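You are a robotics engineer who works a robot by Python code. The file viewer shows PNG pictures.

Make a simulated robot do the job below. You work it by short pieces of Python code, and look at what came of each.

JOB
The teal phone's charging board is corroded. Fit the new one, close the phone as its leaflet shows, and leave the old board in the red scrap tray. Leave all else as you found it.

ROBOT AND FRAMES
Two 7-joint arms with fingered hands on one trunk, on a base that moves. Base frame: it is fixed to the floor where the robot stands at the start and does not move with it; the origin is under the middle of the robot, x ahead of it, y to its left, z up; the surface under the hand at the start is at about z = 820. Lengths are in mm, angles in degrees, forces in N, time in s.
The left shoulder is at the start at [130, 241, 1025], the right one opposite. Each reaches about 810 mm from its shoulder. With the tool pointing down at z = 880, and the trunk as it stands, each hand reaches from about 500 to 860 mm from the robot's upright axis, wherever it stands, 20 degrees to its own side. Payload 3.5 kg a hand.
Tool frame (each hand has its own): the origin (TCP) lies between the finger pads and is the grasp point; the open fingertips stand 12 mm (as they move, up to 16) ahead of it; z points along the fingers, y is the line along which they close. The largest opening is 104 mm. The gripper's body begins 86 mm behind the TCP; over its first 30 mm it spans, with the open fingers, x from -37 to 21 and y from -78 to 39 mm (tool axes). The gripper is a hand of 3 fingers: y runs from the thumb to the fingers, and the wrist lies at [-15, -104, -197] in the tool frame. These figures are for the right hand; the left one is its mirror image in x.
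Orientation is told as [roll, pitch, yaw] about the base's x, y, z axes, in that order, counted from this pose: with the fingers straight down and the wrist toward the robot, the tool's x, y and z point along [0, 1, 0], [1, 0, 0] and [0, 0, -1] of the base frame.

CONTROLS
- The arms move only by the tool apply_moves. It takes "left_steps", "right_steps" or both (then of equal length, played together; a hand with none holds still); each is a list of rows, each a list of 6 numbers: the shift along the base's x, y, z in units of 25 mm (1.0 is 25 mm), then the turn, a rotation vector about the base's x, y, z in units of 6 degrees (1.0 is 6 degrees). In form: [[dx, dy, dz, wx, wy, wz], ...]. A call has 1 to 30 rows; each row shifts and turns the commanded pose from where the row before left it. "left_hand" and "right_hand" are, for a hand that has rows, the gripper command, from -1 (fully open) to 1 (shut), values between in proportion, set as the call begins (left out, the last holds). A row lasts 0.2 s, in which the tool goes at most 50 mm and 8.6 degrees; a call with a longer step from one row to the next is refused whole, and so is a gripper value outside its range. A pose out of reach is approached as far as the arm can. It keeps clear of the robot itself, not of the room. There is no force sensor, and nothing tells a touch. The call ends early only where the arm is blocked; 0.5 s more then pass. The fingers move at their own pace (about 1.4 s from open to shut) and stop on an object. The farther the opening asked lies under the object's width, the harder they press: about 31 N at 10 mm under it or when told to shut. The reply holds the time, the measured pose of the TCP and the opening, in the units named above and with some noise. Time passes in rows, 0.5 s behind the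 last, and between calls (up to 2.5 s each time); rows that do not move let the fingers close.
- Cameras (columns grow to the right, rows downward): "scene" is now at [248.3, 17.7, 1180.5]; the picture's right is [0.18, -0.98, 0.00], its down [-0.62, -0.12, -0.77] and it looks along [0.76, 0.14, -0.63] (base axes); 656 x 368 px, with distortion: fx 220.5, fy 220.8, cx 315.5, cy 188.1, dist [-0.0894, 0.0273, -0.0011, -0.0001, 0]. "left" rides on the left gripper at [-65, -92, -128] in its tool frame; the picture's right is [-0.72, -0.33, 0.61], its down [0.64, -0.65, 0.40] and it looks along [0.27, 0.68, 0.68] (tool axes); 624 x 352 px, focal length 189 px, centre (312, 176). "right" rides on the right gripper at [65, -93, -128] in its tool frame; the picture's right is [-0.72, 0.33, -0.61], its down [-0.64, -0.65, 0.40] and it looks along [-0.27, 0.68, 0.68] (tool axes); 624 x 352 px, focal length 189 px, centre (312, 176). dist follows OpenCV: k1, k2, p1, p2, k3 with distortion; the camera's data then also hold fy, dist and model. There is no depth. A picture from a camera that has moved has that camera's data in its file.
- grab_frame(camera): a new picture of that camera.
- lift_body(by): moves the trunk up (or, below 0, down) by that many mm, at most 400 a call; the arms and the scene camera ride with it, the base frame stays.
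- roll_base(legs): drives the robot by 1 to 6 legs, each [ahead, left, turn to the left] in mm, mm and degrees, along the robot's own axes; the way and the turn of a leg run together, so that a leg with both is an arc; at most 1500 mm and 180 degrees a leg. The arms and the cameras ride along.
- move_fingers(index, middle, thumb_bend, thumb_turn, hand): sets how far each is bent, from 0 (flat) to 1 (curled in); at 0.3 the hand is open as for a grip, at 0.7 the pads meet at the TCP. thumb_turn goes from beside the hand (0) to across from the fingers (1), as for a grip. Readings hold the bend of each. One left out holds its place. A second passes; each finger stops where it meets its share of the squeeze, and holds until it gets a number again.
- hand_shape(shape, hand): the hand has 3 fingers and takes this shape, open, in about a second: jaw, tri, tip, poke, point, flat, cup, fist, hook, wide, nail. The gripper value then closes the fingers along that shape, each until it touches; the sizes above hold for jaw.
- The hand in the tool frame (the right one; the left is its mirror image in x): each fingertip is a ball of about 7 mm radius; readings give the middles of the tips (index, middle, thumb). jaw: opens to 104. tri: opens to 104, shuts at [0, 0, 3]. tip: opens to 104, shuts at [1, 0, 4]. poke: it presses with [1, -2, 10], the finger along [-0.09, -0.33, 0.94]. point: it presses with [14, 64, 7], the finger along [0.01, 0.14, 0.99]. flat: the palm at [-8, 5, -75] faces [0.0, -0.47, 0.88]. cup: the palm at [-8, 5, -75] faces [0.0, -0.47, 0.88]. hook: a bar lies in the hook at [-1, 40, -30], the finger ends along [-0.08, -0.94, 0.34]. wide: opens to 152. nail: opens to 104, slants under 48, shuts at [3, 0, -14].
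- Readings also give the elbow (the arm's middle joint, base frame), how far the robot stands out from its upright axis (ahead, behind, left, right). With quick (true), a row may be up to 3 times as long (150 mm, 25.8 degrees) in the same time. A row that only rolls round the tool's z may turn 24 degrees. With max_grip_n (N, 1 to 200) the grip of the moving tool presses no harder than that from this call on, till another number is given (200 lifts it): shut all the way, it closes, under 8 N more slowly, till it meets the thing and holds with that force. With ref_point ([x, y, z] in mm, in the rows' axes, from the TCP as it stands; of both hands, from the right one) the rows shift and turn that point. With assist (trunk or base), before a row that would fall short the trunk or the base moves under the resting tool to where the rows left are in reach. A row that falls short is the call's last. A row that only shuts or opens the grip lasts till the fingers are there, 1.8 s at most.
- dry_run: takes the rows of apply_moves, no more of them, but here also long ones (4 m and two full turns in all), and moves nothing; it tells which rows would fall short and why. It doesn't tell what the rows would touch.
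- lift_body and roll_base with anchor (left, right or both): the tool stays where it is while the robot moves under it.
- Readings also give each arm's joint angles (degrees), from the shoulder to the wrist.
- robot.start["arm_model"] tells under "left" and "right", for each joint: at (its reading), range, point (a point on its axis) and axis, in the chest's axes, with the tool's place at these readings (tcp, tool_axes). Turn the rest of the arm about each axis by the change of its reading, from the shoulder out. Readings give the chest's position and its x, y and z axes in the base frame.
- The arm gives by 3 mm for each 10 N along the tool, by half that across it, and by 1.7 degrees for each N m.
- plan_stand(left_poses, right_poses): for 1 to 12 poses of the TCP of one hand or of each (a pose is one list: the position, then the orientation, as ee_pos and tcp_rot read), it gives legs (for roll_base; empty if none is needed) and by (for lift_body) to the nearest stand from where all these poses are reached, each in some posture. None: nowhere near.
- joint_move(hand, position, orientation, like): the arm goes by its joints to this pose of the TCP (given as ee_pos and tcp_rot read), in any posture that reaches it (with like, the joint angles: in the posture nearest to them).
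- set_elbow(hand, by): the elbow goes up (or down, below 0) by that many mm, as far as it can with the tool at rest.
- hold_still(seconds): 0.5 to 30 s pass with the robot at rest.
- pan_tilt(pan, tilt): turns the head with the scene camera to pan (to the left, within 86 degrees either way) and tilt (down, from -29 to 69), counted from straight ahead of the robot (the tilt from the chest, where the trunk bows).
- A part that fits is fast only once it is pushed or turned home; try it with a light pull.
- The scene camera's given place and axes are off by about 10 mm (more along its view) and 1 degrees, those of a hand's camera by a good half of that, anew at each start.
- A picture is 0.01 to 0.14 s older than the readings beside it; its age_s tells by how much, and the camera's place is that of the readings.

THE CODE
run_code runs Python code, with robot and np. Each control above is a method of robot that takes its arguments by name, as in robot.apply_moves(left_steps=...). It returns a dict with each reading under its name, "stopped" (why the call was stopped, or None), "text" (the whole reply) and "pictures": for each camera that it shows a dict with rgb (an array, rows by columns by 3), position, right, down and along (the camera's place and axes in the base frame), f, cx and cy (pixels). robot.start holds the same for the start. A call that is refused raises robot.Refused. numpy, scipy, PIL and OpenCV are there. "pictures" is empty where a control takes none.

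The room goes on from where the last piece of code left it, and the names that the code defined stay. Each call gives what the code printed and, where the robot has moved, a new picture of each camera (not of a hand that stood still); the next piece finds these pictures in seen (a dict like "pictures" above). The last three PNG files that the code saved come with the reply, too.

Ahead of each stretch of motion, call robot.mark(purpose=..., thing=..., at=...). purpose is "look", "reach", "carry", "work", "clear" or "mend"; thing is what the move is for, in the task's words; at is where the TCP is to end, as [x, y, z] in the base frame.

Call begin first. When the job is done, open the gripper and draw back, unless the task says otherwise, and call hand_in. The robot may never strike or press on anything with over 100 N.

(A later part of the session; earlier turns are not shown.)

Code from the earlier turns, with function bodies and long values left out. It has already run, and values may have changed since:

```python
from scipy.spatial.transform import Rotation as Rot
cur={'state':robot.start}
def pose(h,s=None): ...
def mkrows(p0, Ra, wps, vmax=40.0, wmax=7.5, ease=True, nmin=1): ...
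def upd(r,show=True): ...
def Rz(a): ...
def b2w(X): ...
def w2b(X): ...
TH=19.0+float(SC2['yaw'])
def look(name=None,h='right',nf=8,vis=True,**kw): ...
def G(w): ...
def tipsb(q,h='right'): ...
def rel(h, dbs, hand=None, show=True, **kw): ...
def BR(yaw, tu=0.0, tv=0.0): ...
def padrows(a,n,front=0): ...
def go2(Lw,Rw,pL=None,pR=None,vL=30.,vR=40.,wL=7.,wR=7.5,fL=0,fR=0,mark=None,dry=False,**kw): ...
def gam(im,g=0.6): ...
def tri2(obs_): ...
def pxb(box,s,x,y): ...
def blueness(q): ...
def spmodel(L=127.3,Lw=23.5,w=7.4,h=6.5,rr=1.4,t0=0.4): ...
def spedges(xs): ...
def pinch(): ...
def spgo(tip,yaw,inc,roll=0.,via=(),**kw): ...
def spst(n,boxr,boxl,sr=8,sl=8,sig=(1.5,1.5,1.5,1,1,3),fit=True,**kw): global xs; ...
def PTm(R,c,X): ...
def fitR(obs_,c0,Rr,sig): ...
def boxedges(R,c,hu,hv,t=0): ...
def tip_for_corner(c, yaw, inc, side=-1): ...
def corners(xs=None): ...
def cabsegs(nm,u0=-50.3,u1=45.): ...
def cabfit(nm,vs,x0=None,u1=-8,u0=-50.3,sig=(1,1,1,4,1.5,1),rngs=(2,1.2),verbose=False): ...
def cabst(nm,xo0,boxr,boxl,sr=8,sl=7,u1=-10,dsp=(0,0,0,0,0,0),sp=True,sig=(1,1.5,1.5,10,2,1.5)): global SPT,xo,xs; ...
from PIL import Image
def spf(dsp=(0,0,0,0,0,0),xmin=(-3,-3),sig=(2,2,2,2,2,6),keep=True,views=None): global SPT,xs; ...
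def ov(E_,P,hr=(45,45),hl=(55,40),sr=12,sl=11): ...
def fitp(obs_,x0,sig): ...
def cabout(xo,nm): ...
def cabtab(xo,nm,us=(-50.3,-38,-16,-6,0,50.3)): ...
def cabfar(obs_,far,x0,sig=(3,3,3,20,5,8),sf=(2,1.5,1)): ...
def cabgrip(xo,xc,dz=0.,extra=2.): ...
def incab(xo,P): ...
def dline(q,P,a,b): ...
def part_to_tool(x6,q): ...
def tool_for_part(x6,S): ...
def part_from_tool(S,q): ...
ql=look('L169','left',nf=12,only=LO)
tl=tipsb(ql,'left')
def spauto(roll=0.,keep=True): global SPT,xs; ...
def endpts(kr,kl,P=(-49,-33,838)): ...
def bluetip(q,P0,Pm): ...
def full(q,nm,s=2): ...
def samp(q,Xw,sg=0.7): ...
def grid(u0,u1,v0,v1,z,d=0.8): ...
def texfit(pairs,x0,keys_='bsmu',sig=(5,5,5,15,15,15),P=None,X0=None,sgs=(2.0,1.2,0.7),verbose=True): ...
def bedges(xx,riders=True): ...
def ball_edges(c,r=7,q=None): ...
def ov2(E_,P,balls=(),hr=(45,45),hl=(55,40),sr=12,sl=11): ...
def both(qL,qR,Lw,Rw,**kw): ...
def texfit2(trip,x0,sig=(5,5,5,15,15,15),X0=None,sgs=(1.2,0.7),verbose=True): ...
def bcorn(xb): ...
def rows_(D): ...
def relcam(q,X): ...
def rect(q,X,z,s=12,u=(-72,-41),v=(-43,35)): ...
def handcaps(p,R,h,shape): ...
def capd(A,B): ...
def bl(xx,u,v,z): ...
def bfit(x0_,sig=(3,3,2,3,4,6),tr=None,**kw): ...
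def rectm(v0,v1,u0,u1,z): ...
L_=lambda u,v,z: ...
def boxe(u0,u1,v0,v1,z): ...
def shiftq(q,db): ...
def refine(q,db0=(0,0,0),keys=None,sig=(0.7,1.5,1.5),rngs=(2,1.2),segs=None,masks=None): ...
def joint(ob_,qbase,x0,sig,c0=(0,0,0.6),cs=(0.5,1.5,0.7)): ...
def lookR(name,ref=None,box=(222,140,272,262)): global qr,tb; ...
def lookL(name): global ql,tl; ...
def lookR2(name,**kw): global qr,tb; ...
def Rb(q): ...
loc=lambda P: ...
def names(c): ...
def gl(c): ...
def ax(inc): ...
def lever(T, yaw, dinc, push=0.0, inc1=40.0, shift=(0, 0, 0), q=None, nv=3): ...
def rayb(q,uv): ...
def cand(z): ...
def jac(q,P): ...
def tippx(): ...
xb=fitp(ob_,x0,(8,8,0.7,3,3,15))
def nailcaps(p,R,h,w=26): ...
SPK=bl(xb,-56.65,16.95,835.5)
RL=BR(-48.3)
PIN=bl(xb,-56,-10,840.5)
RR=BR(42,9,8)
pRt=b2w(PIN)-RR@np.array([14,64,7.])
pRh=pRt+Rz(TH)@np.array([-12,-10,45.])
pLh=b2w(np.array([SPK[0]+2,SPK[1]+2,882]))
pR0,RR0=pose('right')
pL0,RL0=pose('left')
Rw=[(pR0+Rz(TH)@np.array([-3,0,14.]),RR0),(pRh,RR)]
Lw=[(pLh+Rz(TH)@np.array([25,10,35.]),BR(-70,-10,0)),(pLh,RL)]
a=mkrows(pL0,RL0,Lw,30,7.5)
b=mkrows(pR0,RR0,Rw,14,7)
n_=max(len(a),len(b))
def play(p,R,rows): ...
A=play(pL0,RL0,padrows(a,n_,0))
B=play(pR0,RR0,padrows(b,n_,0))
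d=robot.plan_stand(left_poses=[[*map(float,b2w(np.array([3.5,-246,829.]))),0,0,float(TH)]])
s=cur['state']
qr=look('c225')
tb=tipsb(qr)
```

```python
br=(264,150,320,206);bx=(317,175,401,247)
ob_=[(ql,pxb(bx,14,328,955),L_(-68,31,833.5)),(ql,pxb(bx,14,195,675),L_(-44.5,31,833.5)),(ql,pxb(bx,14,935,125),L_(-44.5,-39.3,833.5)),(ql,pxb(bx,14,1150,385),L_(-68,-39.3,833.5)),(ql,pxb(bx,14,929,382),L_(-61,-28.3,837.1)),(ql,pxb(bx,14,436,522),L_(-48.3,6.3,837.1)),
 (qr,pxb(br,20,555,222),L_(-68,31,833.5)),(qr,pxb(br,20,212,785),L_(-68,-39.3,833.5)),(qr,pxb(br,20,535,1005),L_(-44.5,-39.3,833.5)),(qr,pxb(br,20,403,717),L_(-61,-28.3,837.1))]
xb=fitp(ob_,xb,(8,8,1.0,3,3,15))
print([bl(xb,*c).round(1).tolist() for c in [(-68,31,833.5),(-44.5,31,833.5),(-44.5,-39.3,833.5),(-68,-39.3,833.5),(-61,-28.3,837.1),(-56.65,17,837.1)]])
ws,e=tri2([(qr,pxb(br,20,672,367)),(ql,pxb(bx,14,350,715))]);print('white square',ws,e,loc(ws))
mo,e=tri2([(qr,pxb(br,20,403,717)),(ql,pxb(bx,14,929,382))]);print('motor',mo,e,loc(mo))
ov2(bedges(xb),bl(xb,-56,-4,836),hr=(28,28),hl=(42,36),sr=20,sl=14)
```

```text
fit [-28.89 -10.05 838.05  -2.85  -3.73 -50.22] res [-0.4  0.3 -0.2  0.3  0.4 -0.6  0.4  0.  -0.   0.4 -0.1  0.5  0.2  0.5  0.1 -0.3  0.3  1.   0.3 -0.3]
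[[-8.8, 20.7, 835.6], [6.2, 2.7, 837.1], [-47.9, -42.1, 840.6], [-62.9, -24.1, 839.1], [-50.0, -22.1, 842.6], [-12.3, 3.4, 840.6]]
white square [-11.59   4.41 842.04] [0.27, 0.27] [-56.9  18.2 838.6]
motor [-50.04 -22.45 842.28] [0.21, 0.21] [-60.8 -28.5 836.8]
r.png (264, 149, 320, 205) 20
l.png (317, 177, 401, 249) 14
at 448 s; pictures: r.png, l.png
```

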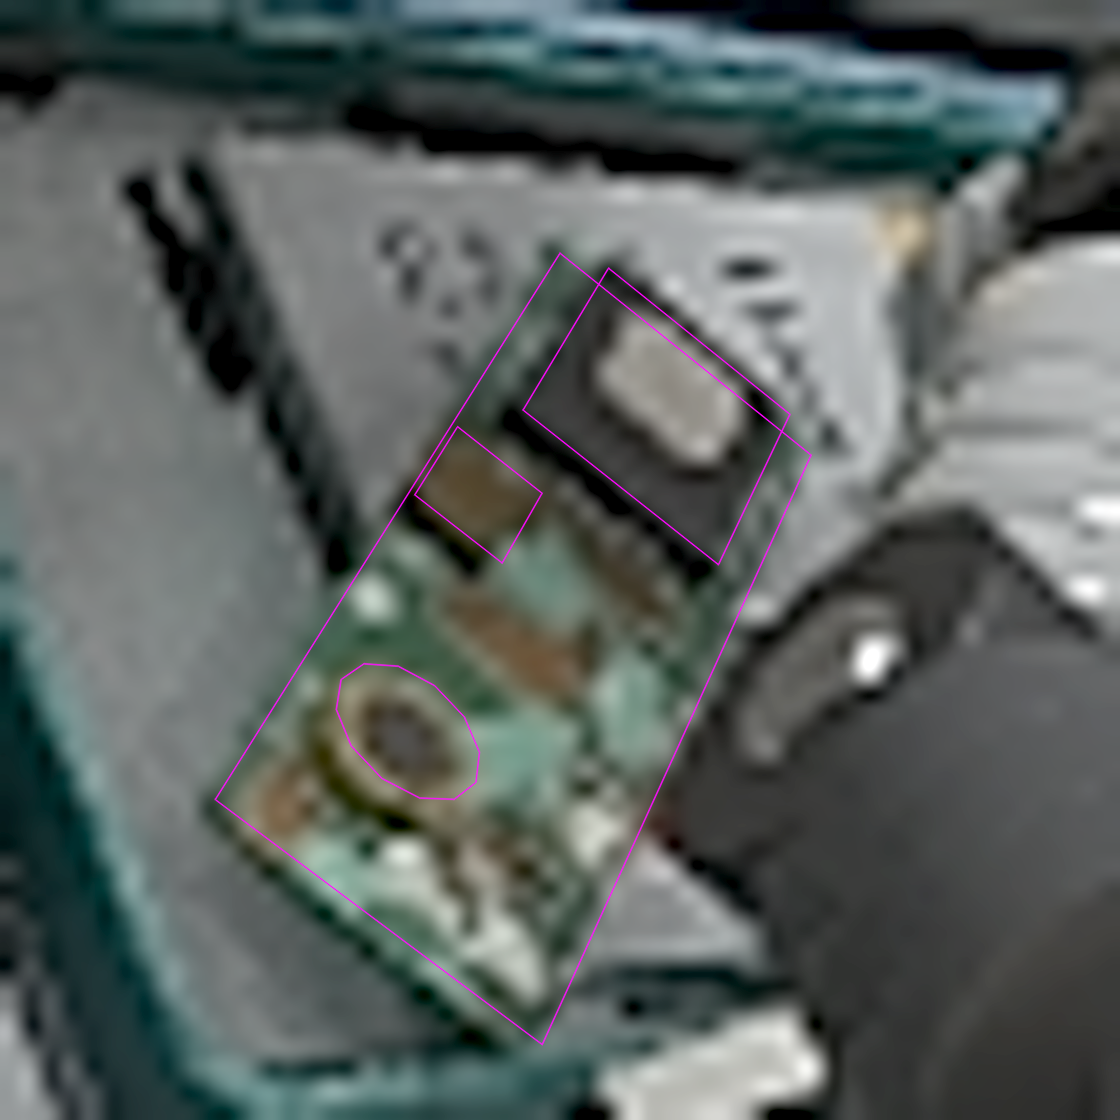

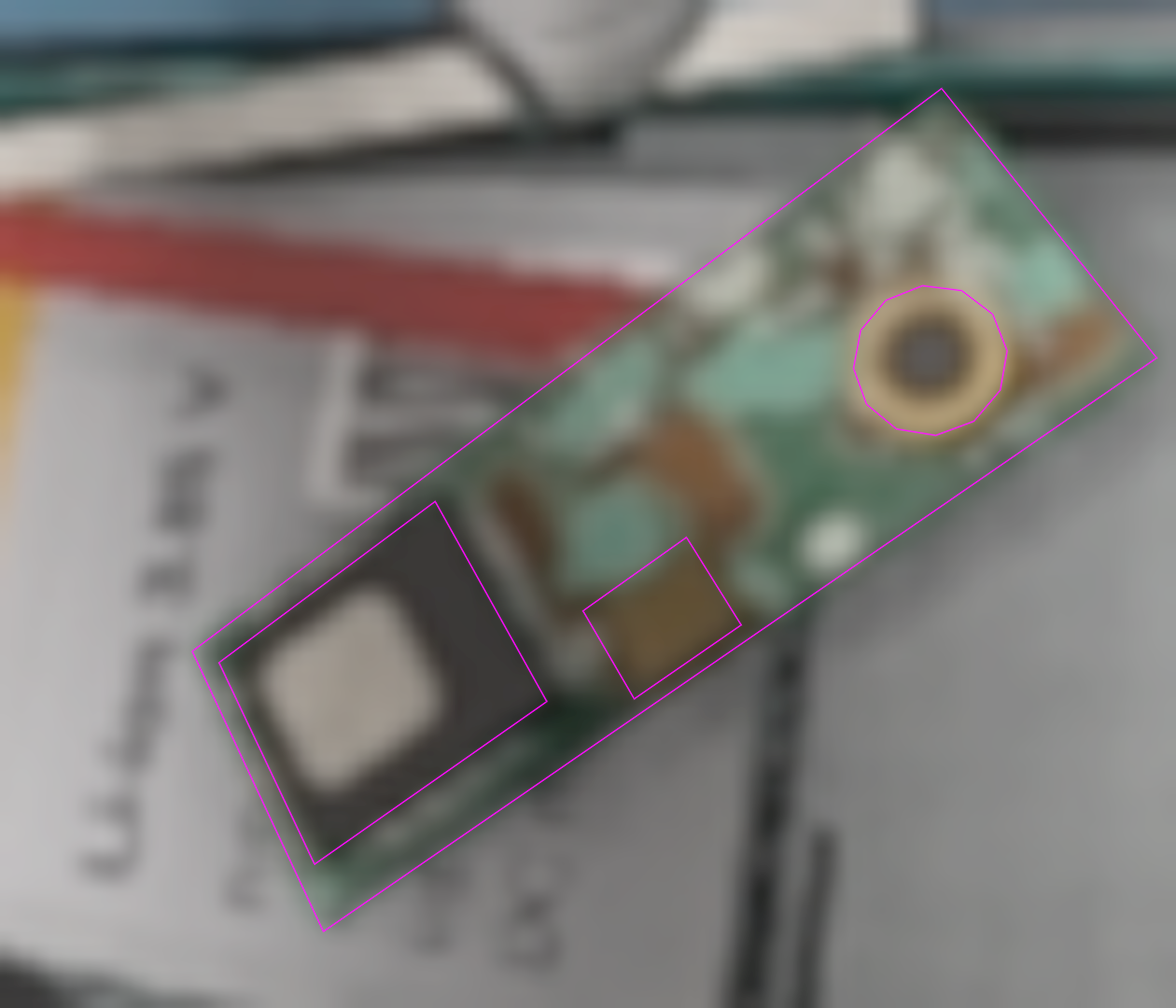

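```python
xb=np.array([-29.2,-10.2,838.35,-0.6,-0.7,-50.0])
SPK=np.array([-13.0,3.1,841.7]);PIN=bl(xb,-56,-11,840.5);print(PIN)
RL=BR(-50);pLt=b2w(np.array([SPK[0],SPK[1],846+7.4]))-RL@np.array([-2.5,0,-14.5])
RR=BR(42,9,8);pRt=b2w(PIN+[0,0,4.5])-RR@np.array([14.7,66,-0.8])
print(w2b(pLt),w2b(pRt))
r=both(ql,qr,[(pLt,RL)],[(pRt+np.array([0,0,10.]),RR),(pRt,RR)],vL=7,vR=10,mark=('reach','speaker on the old board','left'),left_hand=G(24),max_grip_n=14)
s=cur['state'];print(s['left_fingertips'],s['left_width'],s['right_fingertips'],s['right_bend'])
lookL('L226');qr=look('c226');tb=tipsb(qr);print(tb.round(1),tl.round(1))
ov2(bedges(xb),bl(xb,-56,4,836),balls=[tl[0],tl[2],tb[0]],hr=(40,40),hl=(55,48),sr=13,sl=10)
```

```text
[-33.74 -15.33 845.43]
[-11.08   4.71 838.9 ] [-72.34 -68.92 835.41]
t 452.6 stopped None
  left [637.8, 172.2, 836.9] [0.1, -0.2, -31.0] w 24.2 nail q [145.6, 11.5, -133.4, 108.8, 82.2, -21.2, 56.9]
  right [604.6, 80.4, 836.0] [0.1, -11.9, 60.6] w 0.2 point q [109.3, 55.7, -96.3, 138.8, 48.9, -51.2, 54.5]
[[-2.1, 19.0, -13.8], [8.8, -4.0, -46.2], [-3.0, -20.0, -14.9]] 24.2 [[13.2, 63.4, 0.2], [-10.3, -7.3, -58.2], [17.3, 30.1, -27.4]] [0.29, 1.0, 0.99, 0.87]
   lines 122 patches ['scrNL', 'scrNR', 'tph_fr'] ph [0.05 0.35 0.  ] sd [0.13 0.16 0.16]
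look L226 tcp(b) [-11.7    4.91 839.01] rpy [  0.13  -0.23 -50.21] | cam [-11.52   4.41 837.74] | read [-10.79   6.1  836.9 ] d [-0.3   0.22  1.28 -0.02  0.01  0.12]
   lines 108 patches ['lab', 'lab2', 'scrNL', 'scrNR', 'tph_nr'] ph [0.05 0.35 0.  ] sd [0.1  0.15 0.18]
look c226 tcp(b) [-73.38 -68.62 837.2 ] rpy [  0.05 -11.92  41.38] | cam [-74.22 -68.64 838.23] | read [-72.4  -69.62 836.  ] d [ 0.7   0.37 -1.07  0.04  0.   -0.09]
[[-35.5 -17.7 850.1]
 [-80.9 -89.1 892.6]
 [-66.9 -39.9 870.2]] [[ -1.2 -11.  852.9]
 [ -7.7  13.7 885.2]
 [-26.9  18.4 853.8]]
r.png (272, 121, 352, 201) 13
l.png (272, 152, 382, 248) 10
at 453 s; pictures: scene, right, left, r.png, l.png
```

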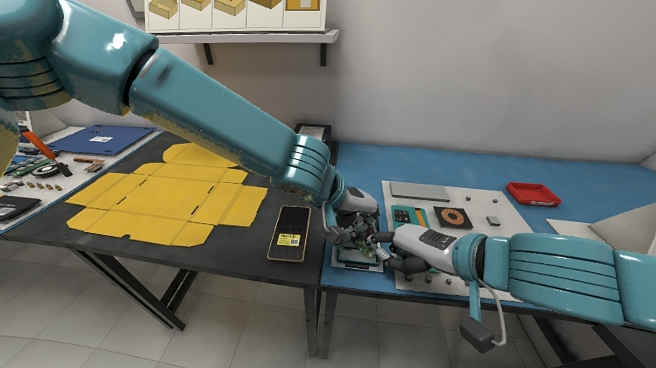

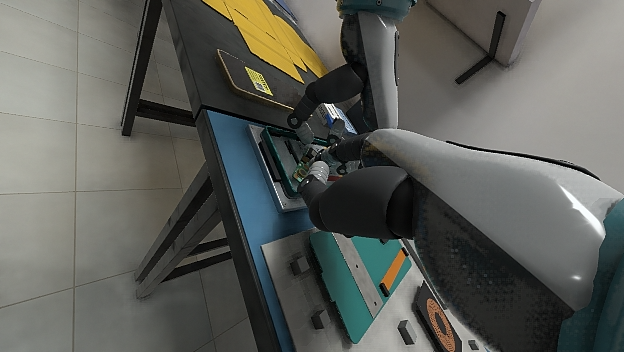

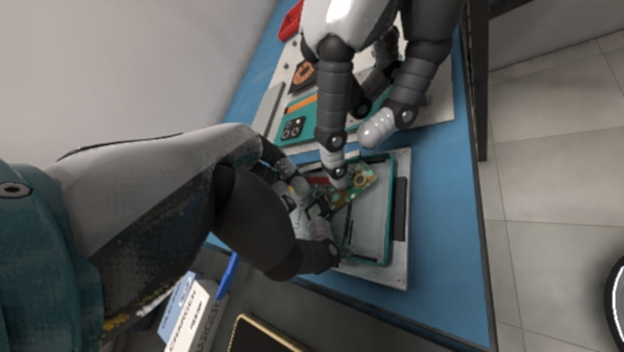

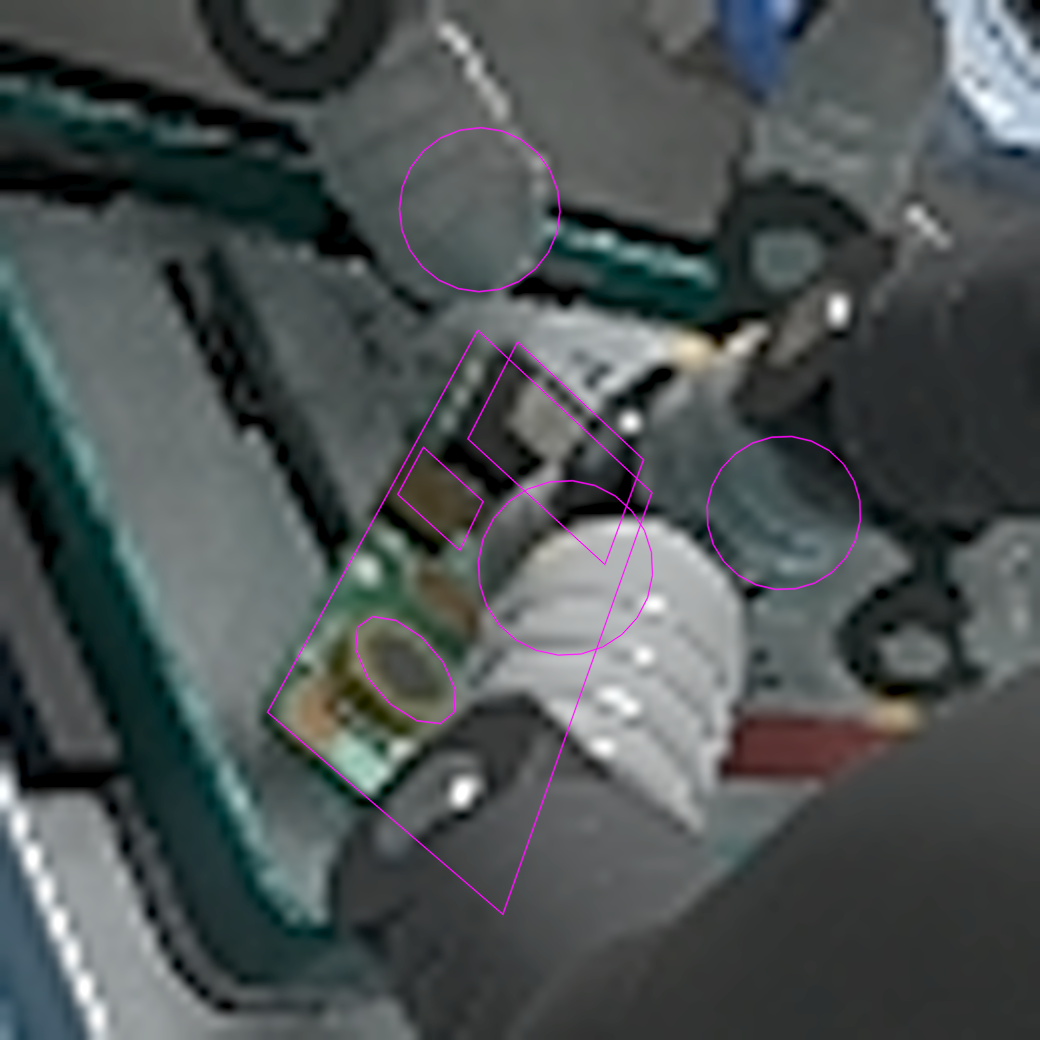

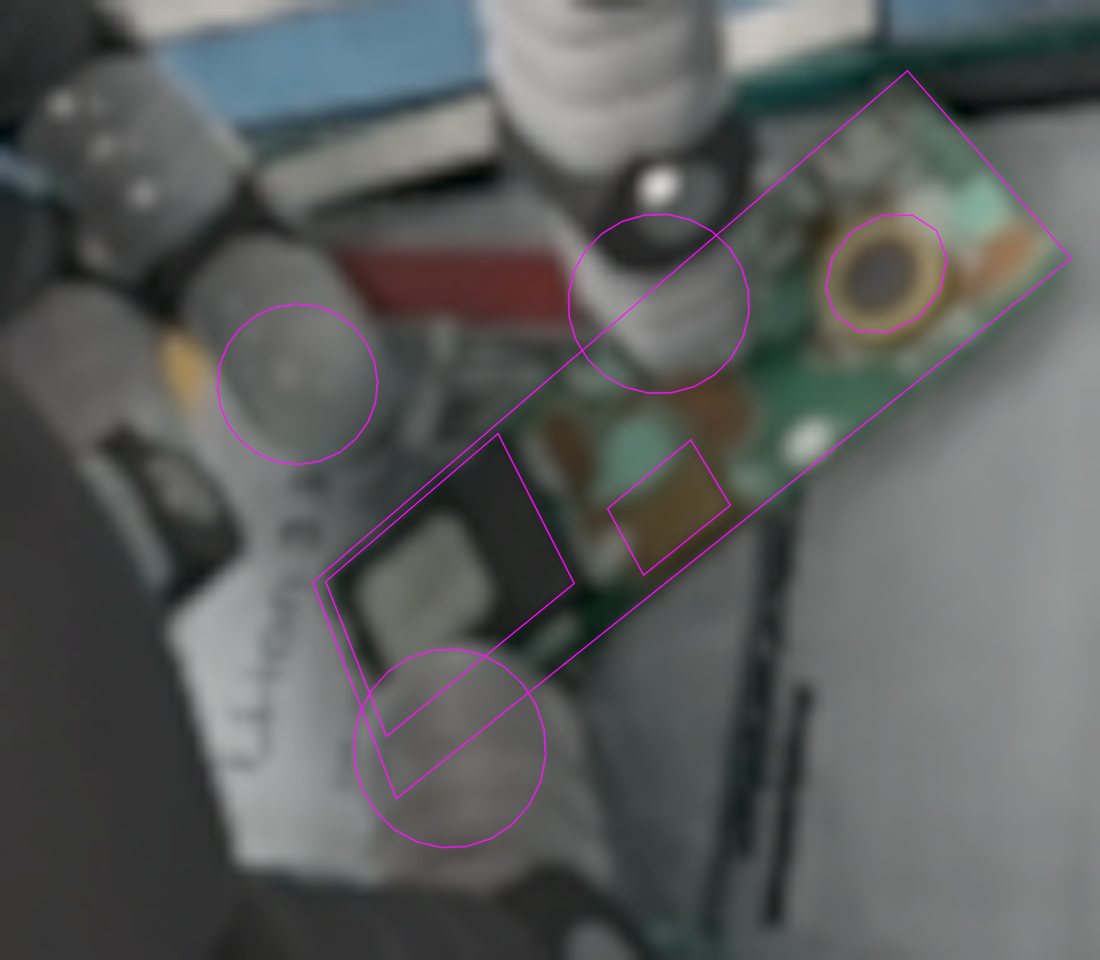

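```python
mid=(tl[0]+tl[2])/2
dL=np.array([SPK[0]-mid[0],SPK[1]-mid[1],840.2+7.4-mid[2]]);dR=np.array([-33.0,-14.7,845.4-4.5])-tb[0];print(dL,dR)
r=both(ql,qr,[(ql['tcp']+Rz(TH)@(dL*[1,1,0.3]),ql['Rt']),(ql['tcp']+Rz(TH)@dL,ql['Rt'])],[(qr['tcp']+Rz(TH)@(dR*[1,1,0.35]),qr['Rt']),(qr['tcp']+Rz(TH)@dR,qr['Rt'])],vL=2.5,vR=3,mark=('reach','speaker on the old board','left'))
s=cur['state'];print(s['left_fingertips'],s['left_width'],s['right_fingertips'],s['right_bend'])
lookL('L227');qr=look('c227');tb=tipsb(qr);print(tb.round(1),tl.round(1))
ov2(bedges(xb),bl(xb,-56,4,836),balls=[tl[0],tl[2],tb[0]],hr=(40,40),hl=(55,48),sr=13,sl=10)
```

```text
[ 1.04 -0.58 -5.75] [ 2.53  2.98 -9.21]
t 454.1 stopped None
  left [637.2, 171.3, 831.3] [0.0, -0.1, -31.0] w 24.1 nail q [141.5, 15.3, -127.8, 109.0, 80.1, -27.4, 55.1]
  right [607.1, 83.6, 829.1] [0.1, -12.4, 60.7] w 0.2 point q [108.5, 55.2, -96.2, 138.4, 47.2, -50.8, 55.0]
[[-2.1, 19.0, -13.8], [8.8, -4.0, -46.2], [-3.0, -20.0, -14.9]] 24.1 [[13.4, 65.7, -1.1], [-10.3, -7.3, -58.2], [17.3, 30.1, -27.4]] [0.27, 1.0, 0.99, 0.87]
   lines 120 patches ['scrNL', 'scrNR', 'tph_fr'] ph [0.05 0.35 0.  ] sd [0.13 0.16 0.15]
look L227 tcp(b) [-11.83   4.83 834.62] rpy [ -0.03  -0.09 -50.11] | cam [-12.16   5.32 833.6 ] | read [-11.66   5.45 831.3 ] d [ 0.47 -0.54  1.    0.01 -0.01  0.08]
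   lines 107 patches ['lab', 'lab2', 'scrNL', 'tph_nr'] ph [0.05 0.35 0.  ] sd [0.1  0.14 0.17]
look c227 tcp(b) [-69.15 -65.1  829.99] rpy [  0.07 -12.59  41.43] | cam [-69.93 -64.98 830.25] | read [-68.99 -67.42 829.1 ] d [ 0.81  0.09 -0.26  0.03  0.01  0.  ]
[[-30.1 -12.8 845.4]
 [-77.1 -86.  885.2]
 [-63.  -36.7 863.3]] [[ -1.3 -11.1 848.4]
 [ -7.7  13.6 880.8]
 [-27.   18.3 849.5]]
r.png (275, 119, 355, 199) 13
l.png (269, 150, 379, 246) 10
at 455 s; pictures: scene, right, left, r.png, l.png
```

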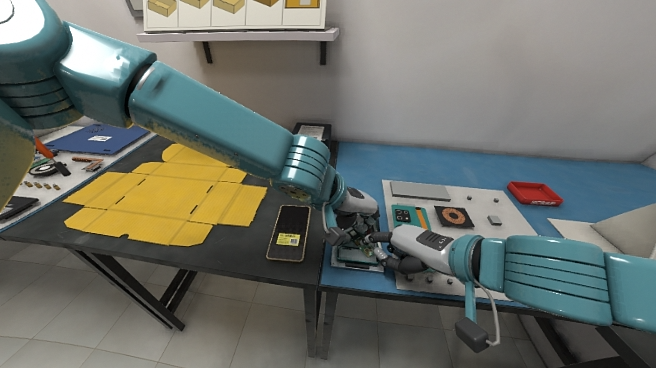

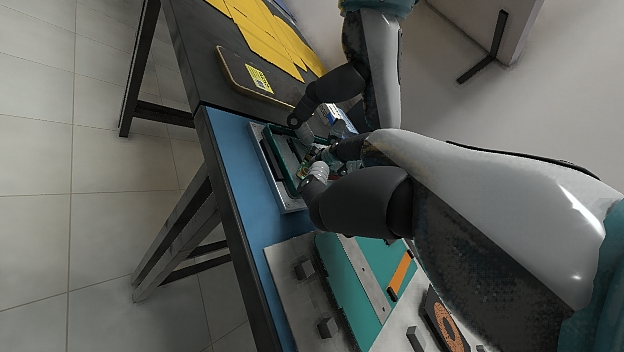

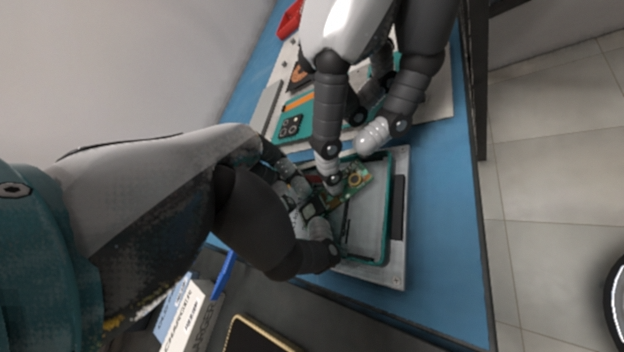

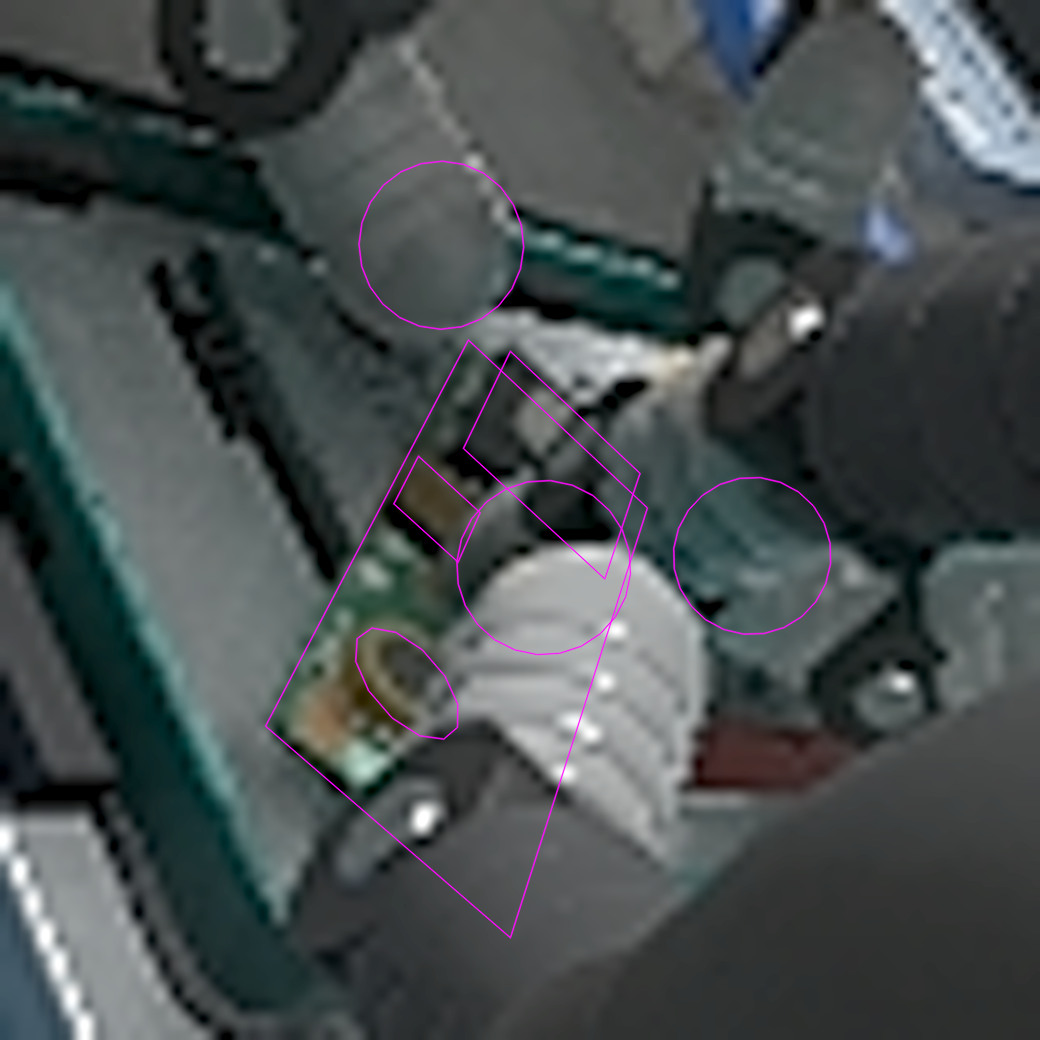

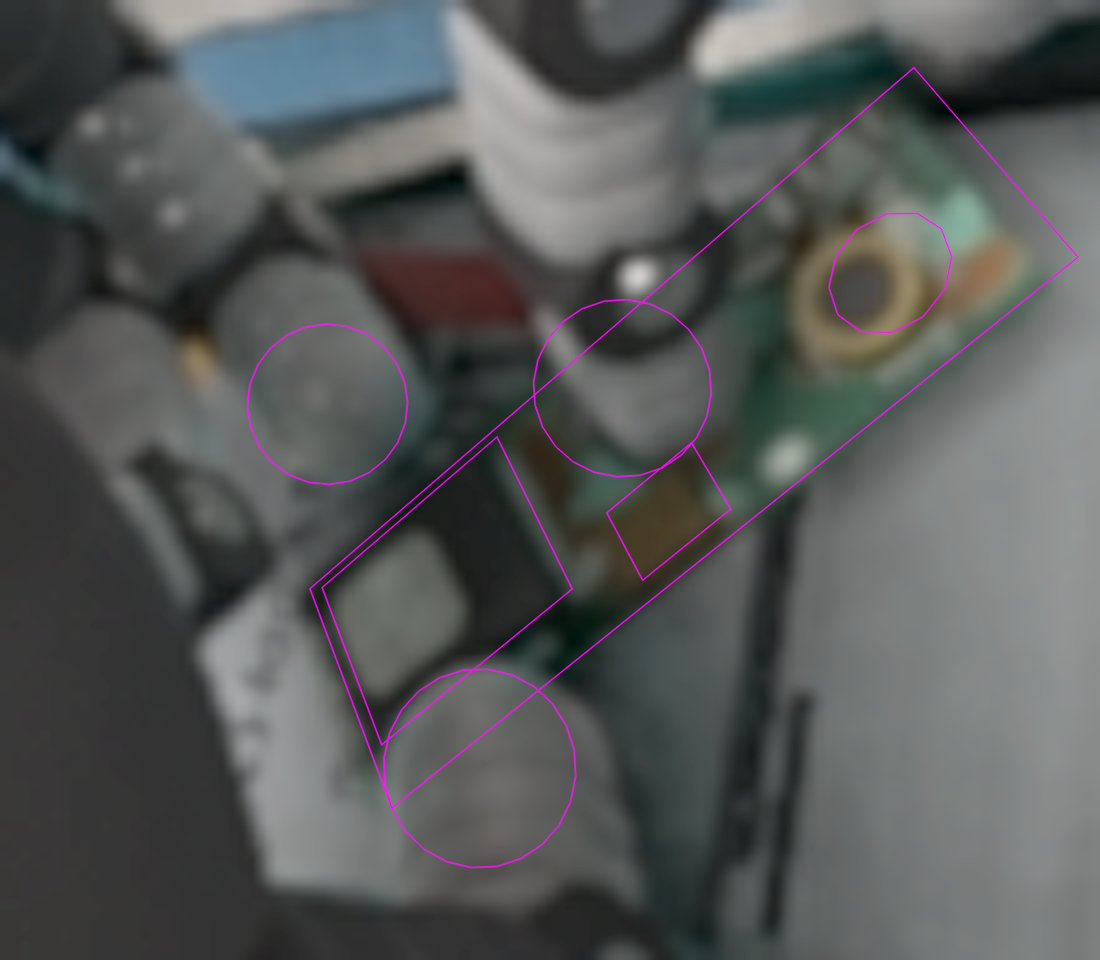

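```python
robot.mark(purpose='reach',thing='speaker on the old board',at=[float(x) for x in ql['tcp']+Rz(TH)@np.array([0.7,-0.8,-1.1])])
def rows_(ds): return [[float(x) for x in np.concatenate([Rz(TH)@np.array(d_[:3],float)/25,Rz(TH)@np.array(list(d_[3:])+[0]*(6-len(d_)),float)/6])] for d_ in ds]
r=upd(robot.apply_moves(left_steps=rows_([(0.35,-0.4,-0.55)]*2),right_steps=rows_([(-0.6,-0.55,-1.1)]*2)),False)
r=rel('left',[(0,0,0)]*3,hand=1,max_grip_n=4)
lookL('L228');qr=look('c228');tb=tipsb(qr);print(tb.round(1),tl.round(1),np.linalg.norm(tl[0]-tl[2]))
xb[:2]+=2.6*np.array([0.77,0.64])
ov2(bedges(xb),bl(xb,-56,8,836),balls=[tl[0],tl[2],tb[0]],hr=(30,30),hl=(45,40),sr=17,sl=12)
```

```text
t 458.3 stop None [-10.61   5.72 831.9 ] [0.0, -0.1, -31.0] w 16.3 [[-2.8, 15.7, -14.3], [9.0, -2.9, -55.1], [-1.8, -13.5, -16.1]]
   lines 119 patches ['scrNL', 'scrNR', 'tph_fr'] ph [0.05 0.35 0.  ] sd [0.12 0.15 0.15]
look L228 tcp(b) [-10.37   4.83 833.99] rpy [ -0.02  -0.07 -50.11] | cam [ -9.55   5.24 832.1 ] | read [-10.61   5.72 831.9 ] d [-0.61 -0.81  1.91 -0.02  0.01  0.1 ]
   lines 106 patches ['lab', 'lab2', 'scrNL', 'scrNR', 'tph_nr'] ph [0.05 0.35 0.  ] sd [0.1  0.14 0.16]
look c228 tcp(b) [-70.03 -65.79 829.46] rpy [  0.08 -12.8   41.37] | cam [-70.91 -65.94 828.68] | read [-69.87 -66.91 828.6 ] d [0.85 0.35 0.79 0.03 0.03 0.01]
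[[-34.7 -15.9 842.3]
 [-78.2 -86.8 884.6]
 [-64.  -37.5 862.9]] [[ -2.5  -9.  848.3]
 [ -5.4  12.9 889.1]
 [-20.4  14.  850.1]] 29.272512703900265
r.png (286, 126, 346, 186) 17
l.png (274, 163, 364, 243) 12
at 458 s; pictures: scene, right, left, r.png, l.png
```

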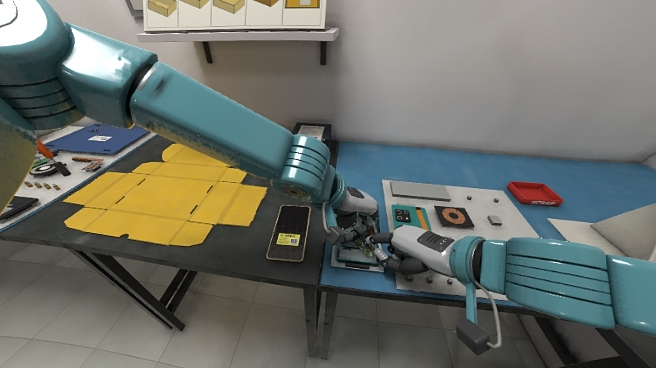

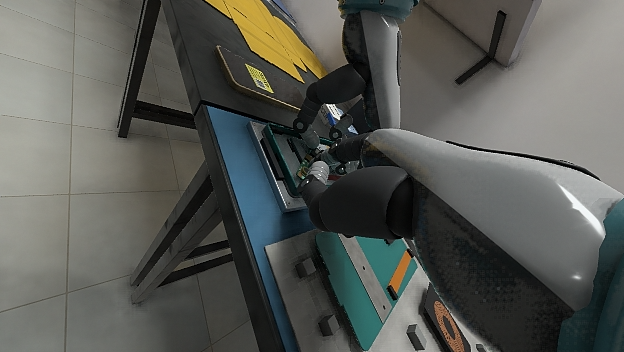

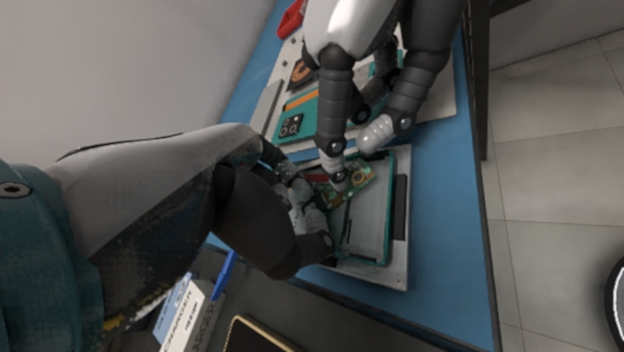

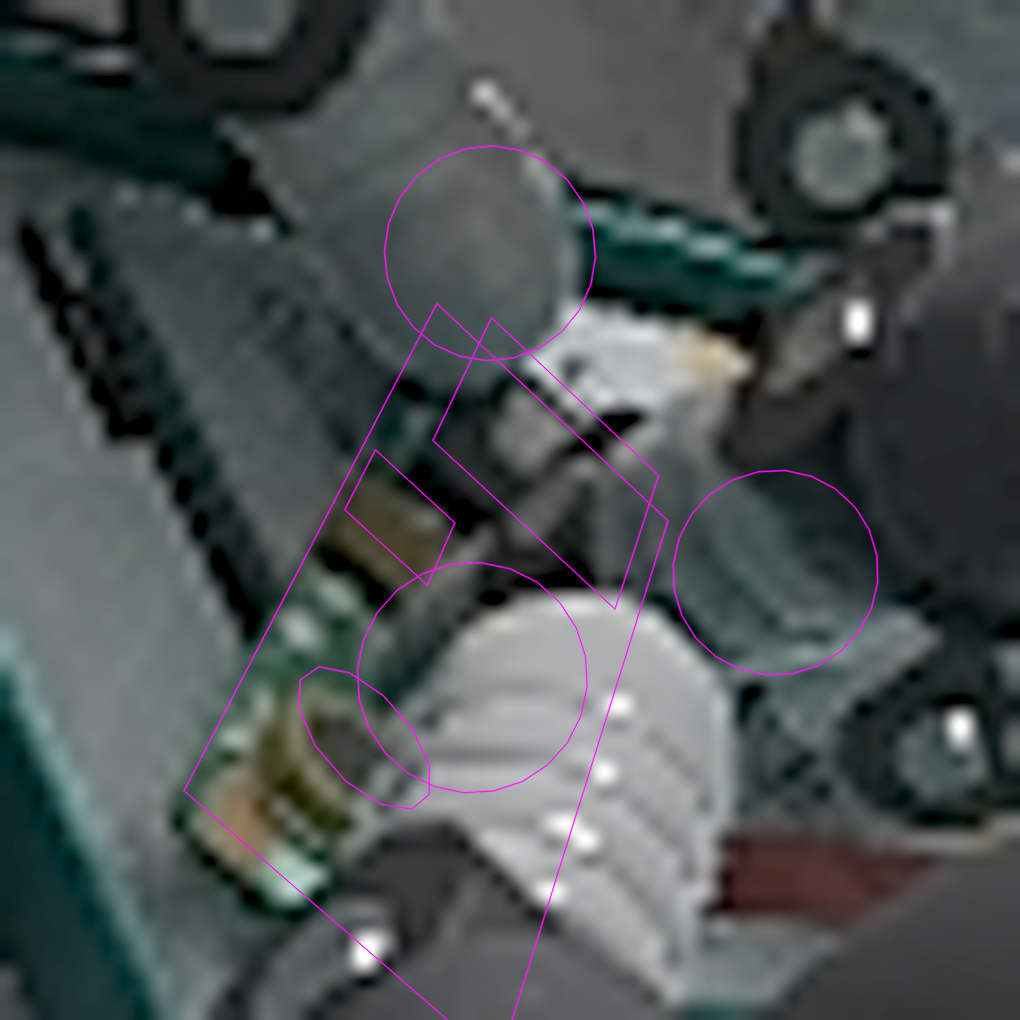

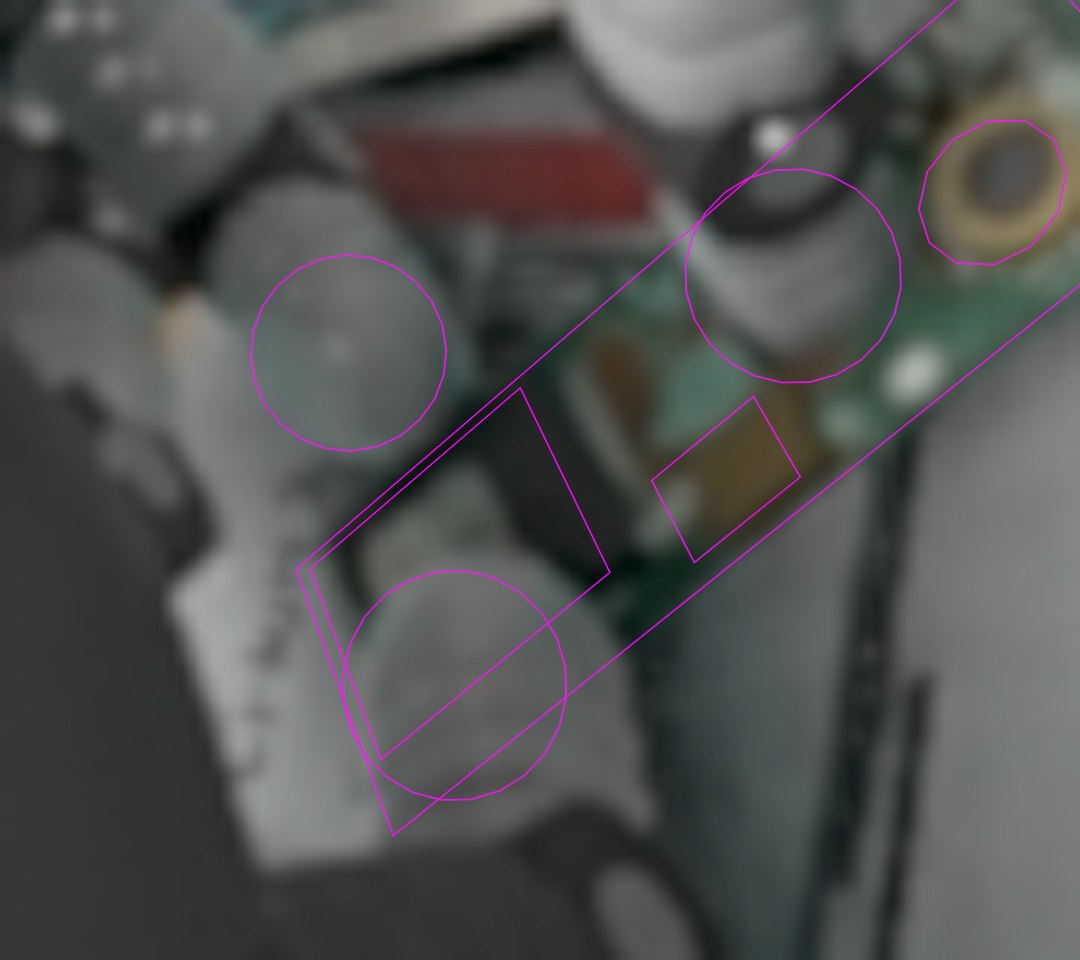

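```python
ref=Rz(TH)@(np.array([-15.5,8.5,840.])-np.array([-10.4,4.8,833.]))
robot.mark(purpose='reach',thing='speaker on the old board',at=[float(x) for x in ql['tcp']])
r=rel('left',[(0,0,0,-1.5*0.77,-1.5*0.64,0)]*2+[(0,0,0)]*2,ref_point=[float(x) for x in ref])
lookL('L229');qr=look('c229');tb=tipsb(qr);print(tb.round(1),tl.round(1),np.linalg.norm(tl[0]-tl[2]))
xb[:2]-=2.0*np.array([0.77,0.64])
ov2(bedges(xb),bl(xb,-56,12,836),balls=[tl[0],tl[2]],hr=(24,24),hl=(35,32),sr=21,sl=15)
```

```text
t 460.2 stop None [-11.38   4.72 832.5 ] [0.1, -3.1, -30.9] w 15.0 [[-2.7, 14.6, -14.4], [9.0, -2.9, -55.1], [-3.3, -13.6, -15.8]]
   lines 122 patches ['scrNL', 'scrNR', 'tph_fr'] ph [0.05 0.35 0.  ] sd [0.13 0.15 0.16]
look L229 tcp(b) [-10.64   4.23 833.99] rpy [ -0.05  -3.15 -50.11] | cam [-11.28   4.2  831.78] | read [-11.38   4.72 832.5 ] d [ 0.57  0.06  2.17  0.01 -0.01  0.08]
   lines 104 patches ['lab', 'lab2', 'scrNL', 'scrNR', 'tph_nr'] ph [0.05 0.35 0.  ] sd [0.09 0.15 0.16]
look c229 tcp(b) [-70.82 -66.28 829.25] rpy [  0.13 -12.82  41.47] | cam [-71.81 -66.93 829.76] | read [-70.72 -67.24 828.5 ] d [ 0.68  1.   -0.5  -0.   -0.   -0.03]
[[-34.5 -15.4 843.8]
 [-78.9 -87.4 884.4]
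 [-64.8 -38.  862.7]] [[ -3.9  -8.1 849.2]
 [ -7.5  14.6 888.8]
 [-22.4  13.2 849. ]] 28.241104794253296
r.png (293, 131, 341, 179) 21
l.png (282, 173, 352, 237) 15
at 460 s; pictures: scene, right, left, r.png, l.png
```

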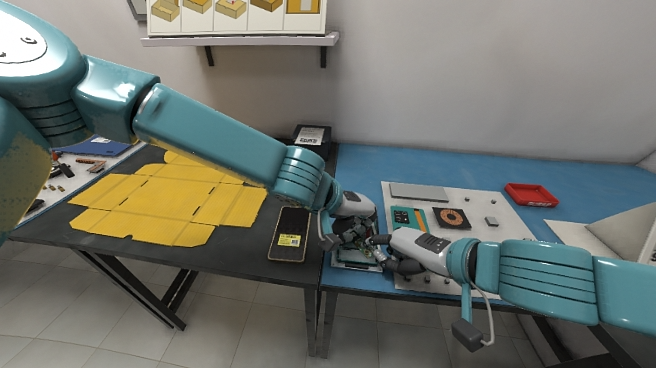

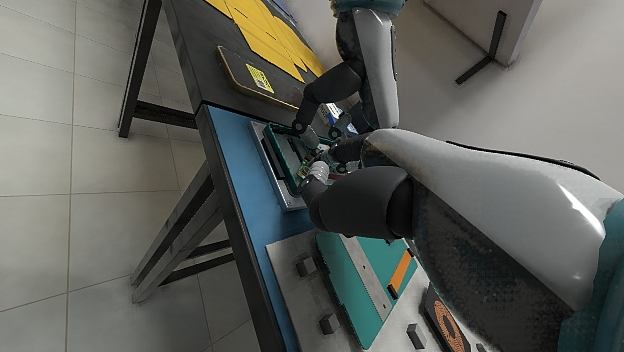

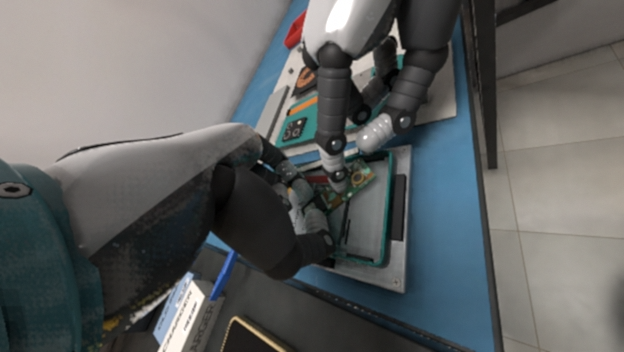

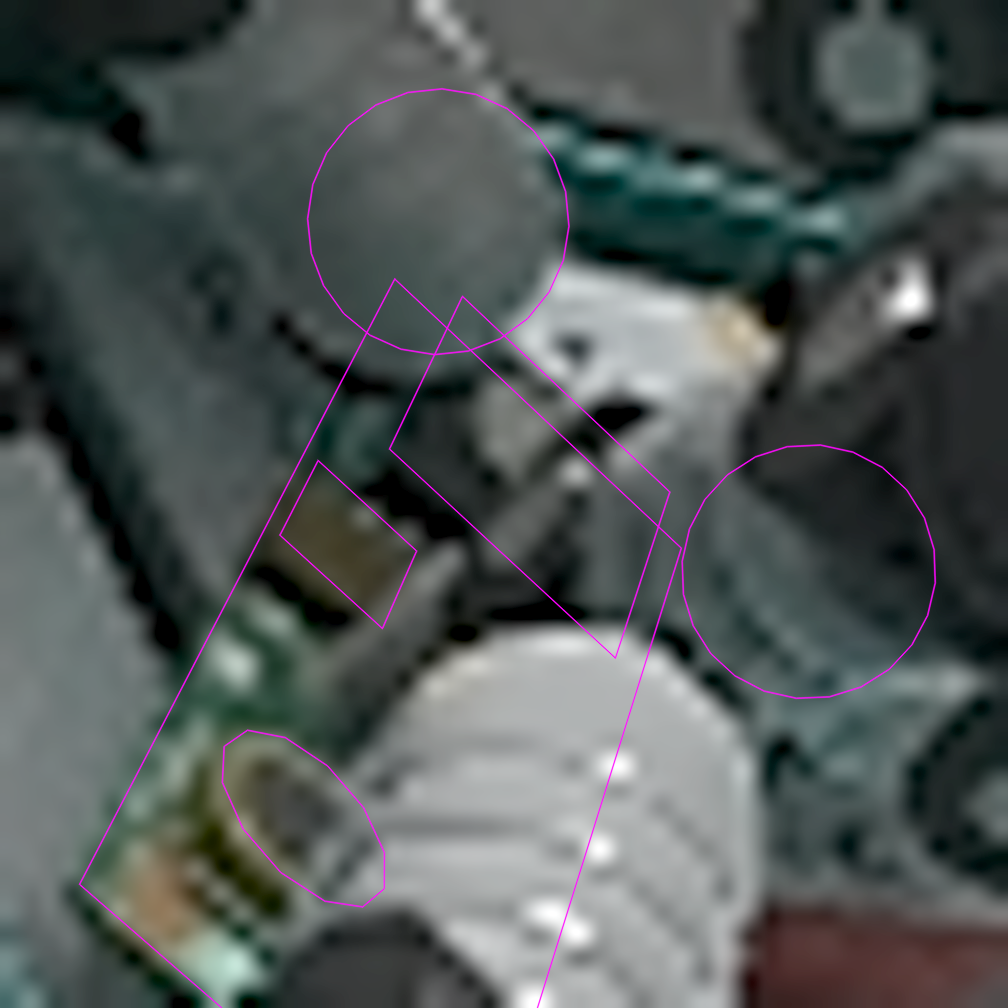

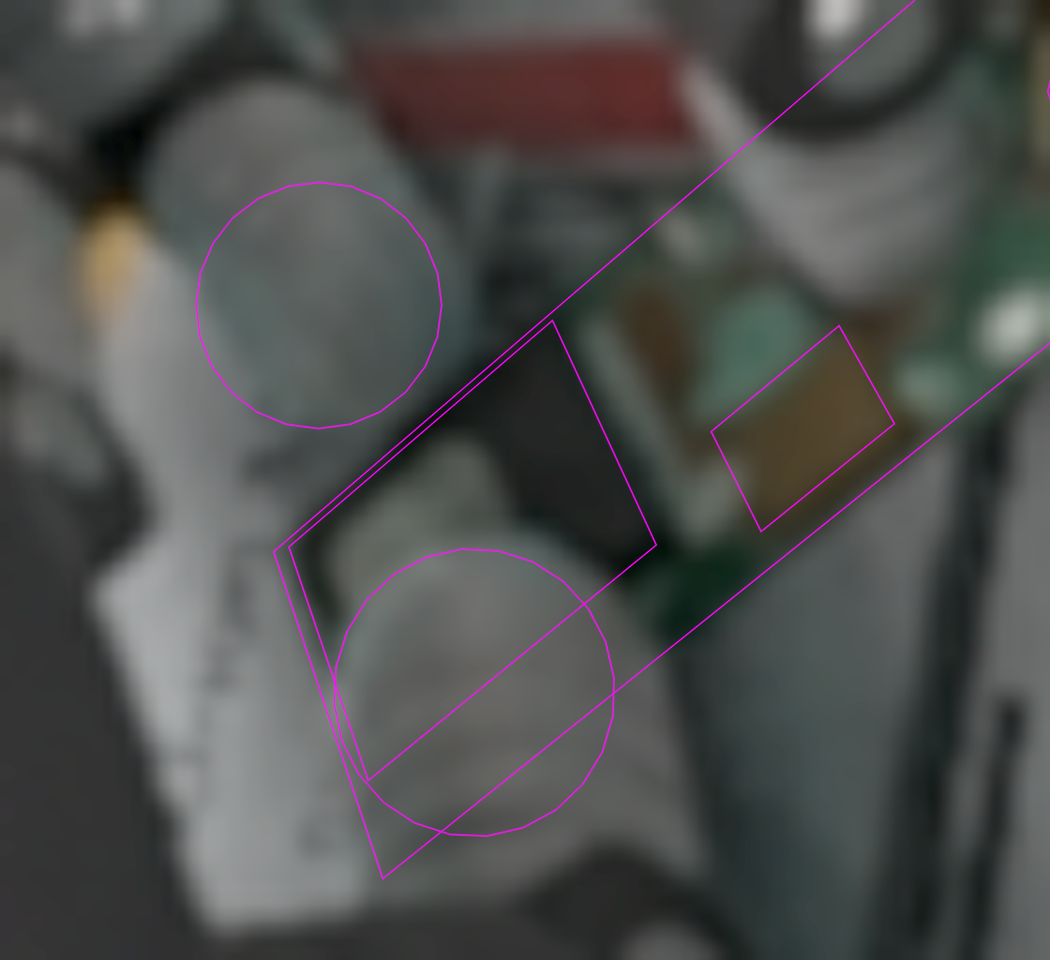

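```python
robot.mark(purpose='work',thing='speaker on the old board',at=[float(x) for x in ql['tcp']+np.array([0,0,9.])])
r=rel('left',[(0,0,0)]+[(0,0,1.0)]*3+[(0,0,2)]*3,max_grip_n=14)
lookL('L230');qr=look('c230');tb=tipsb(qr);print(tb.round(1),tl.round(1),np.linalg.norm(tl[0]-tl[2]))
ov2(bedges(xb),bl(xb,-56,6,838),hr=(34,34),hl=(50,42),sr=15,sl=11)
```

```text
t 461.9 stop None [ -9.83   2.8  840.6 ] [0.1, -3.1, -30.9] w 14.5 [[-2.7, 14.6, -14.4], [9.4, -4.2, -57.7], [-3.4, -13.6, -14.9]]
   lines 116 patches ['scrNL', 'scrNR', 'tph_fr'] ph [0.05 0.35 0.  ] sd [0.13 0.16 0.17]
look L230 tcp(b) [ -9.42   2.85 843.06] rpy [  0.02  -3.18 -50.15] | cam [ -9.55   2.9  842.04] | read [ -9.83   2.8  840.6 ] d [ 0.15 -0.16  1.02  0.    0.    0.08]
   lines 101 patches ['lab', 'lab2', 'scrNL', 'scrNR', 'tph_nr'] ph [0.05 0.35 0.  ] sd [0.09 0.15 0.17]
look c230 tcp(b) [-70.72 -66.17 828.73] rpy [  0.13 -12.66  41.38] | cam [-70.51 -66.49 827.55] | read [-70.04 -68.01 827.1 ] d [-0.35  0.2   1.11  0.   -0.04  0.02]
[[-33.8 -16.  842.9]
 [-78.7 -87.1 883.9]
 [-64.6 -37.8 862.1]] [[ -2.7  -9.5 858.2]
 [ -7.   14.5 900.4]
 [-21.3  11.7 857.2]] 28.213117516502848
r.png (283, 122, 351, 190) 15
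l.png (278, 163, 378, 247) 11
at 462 s; pictures: scene, right, left, r.png, l.png
```

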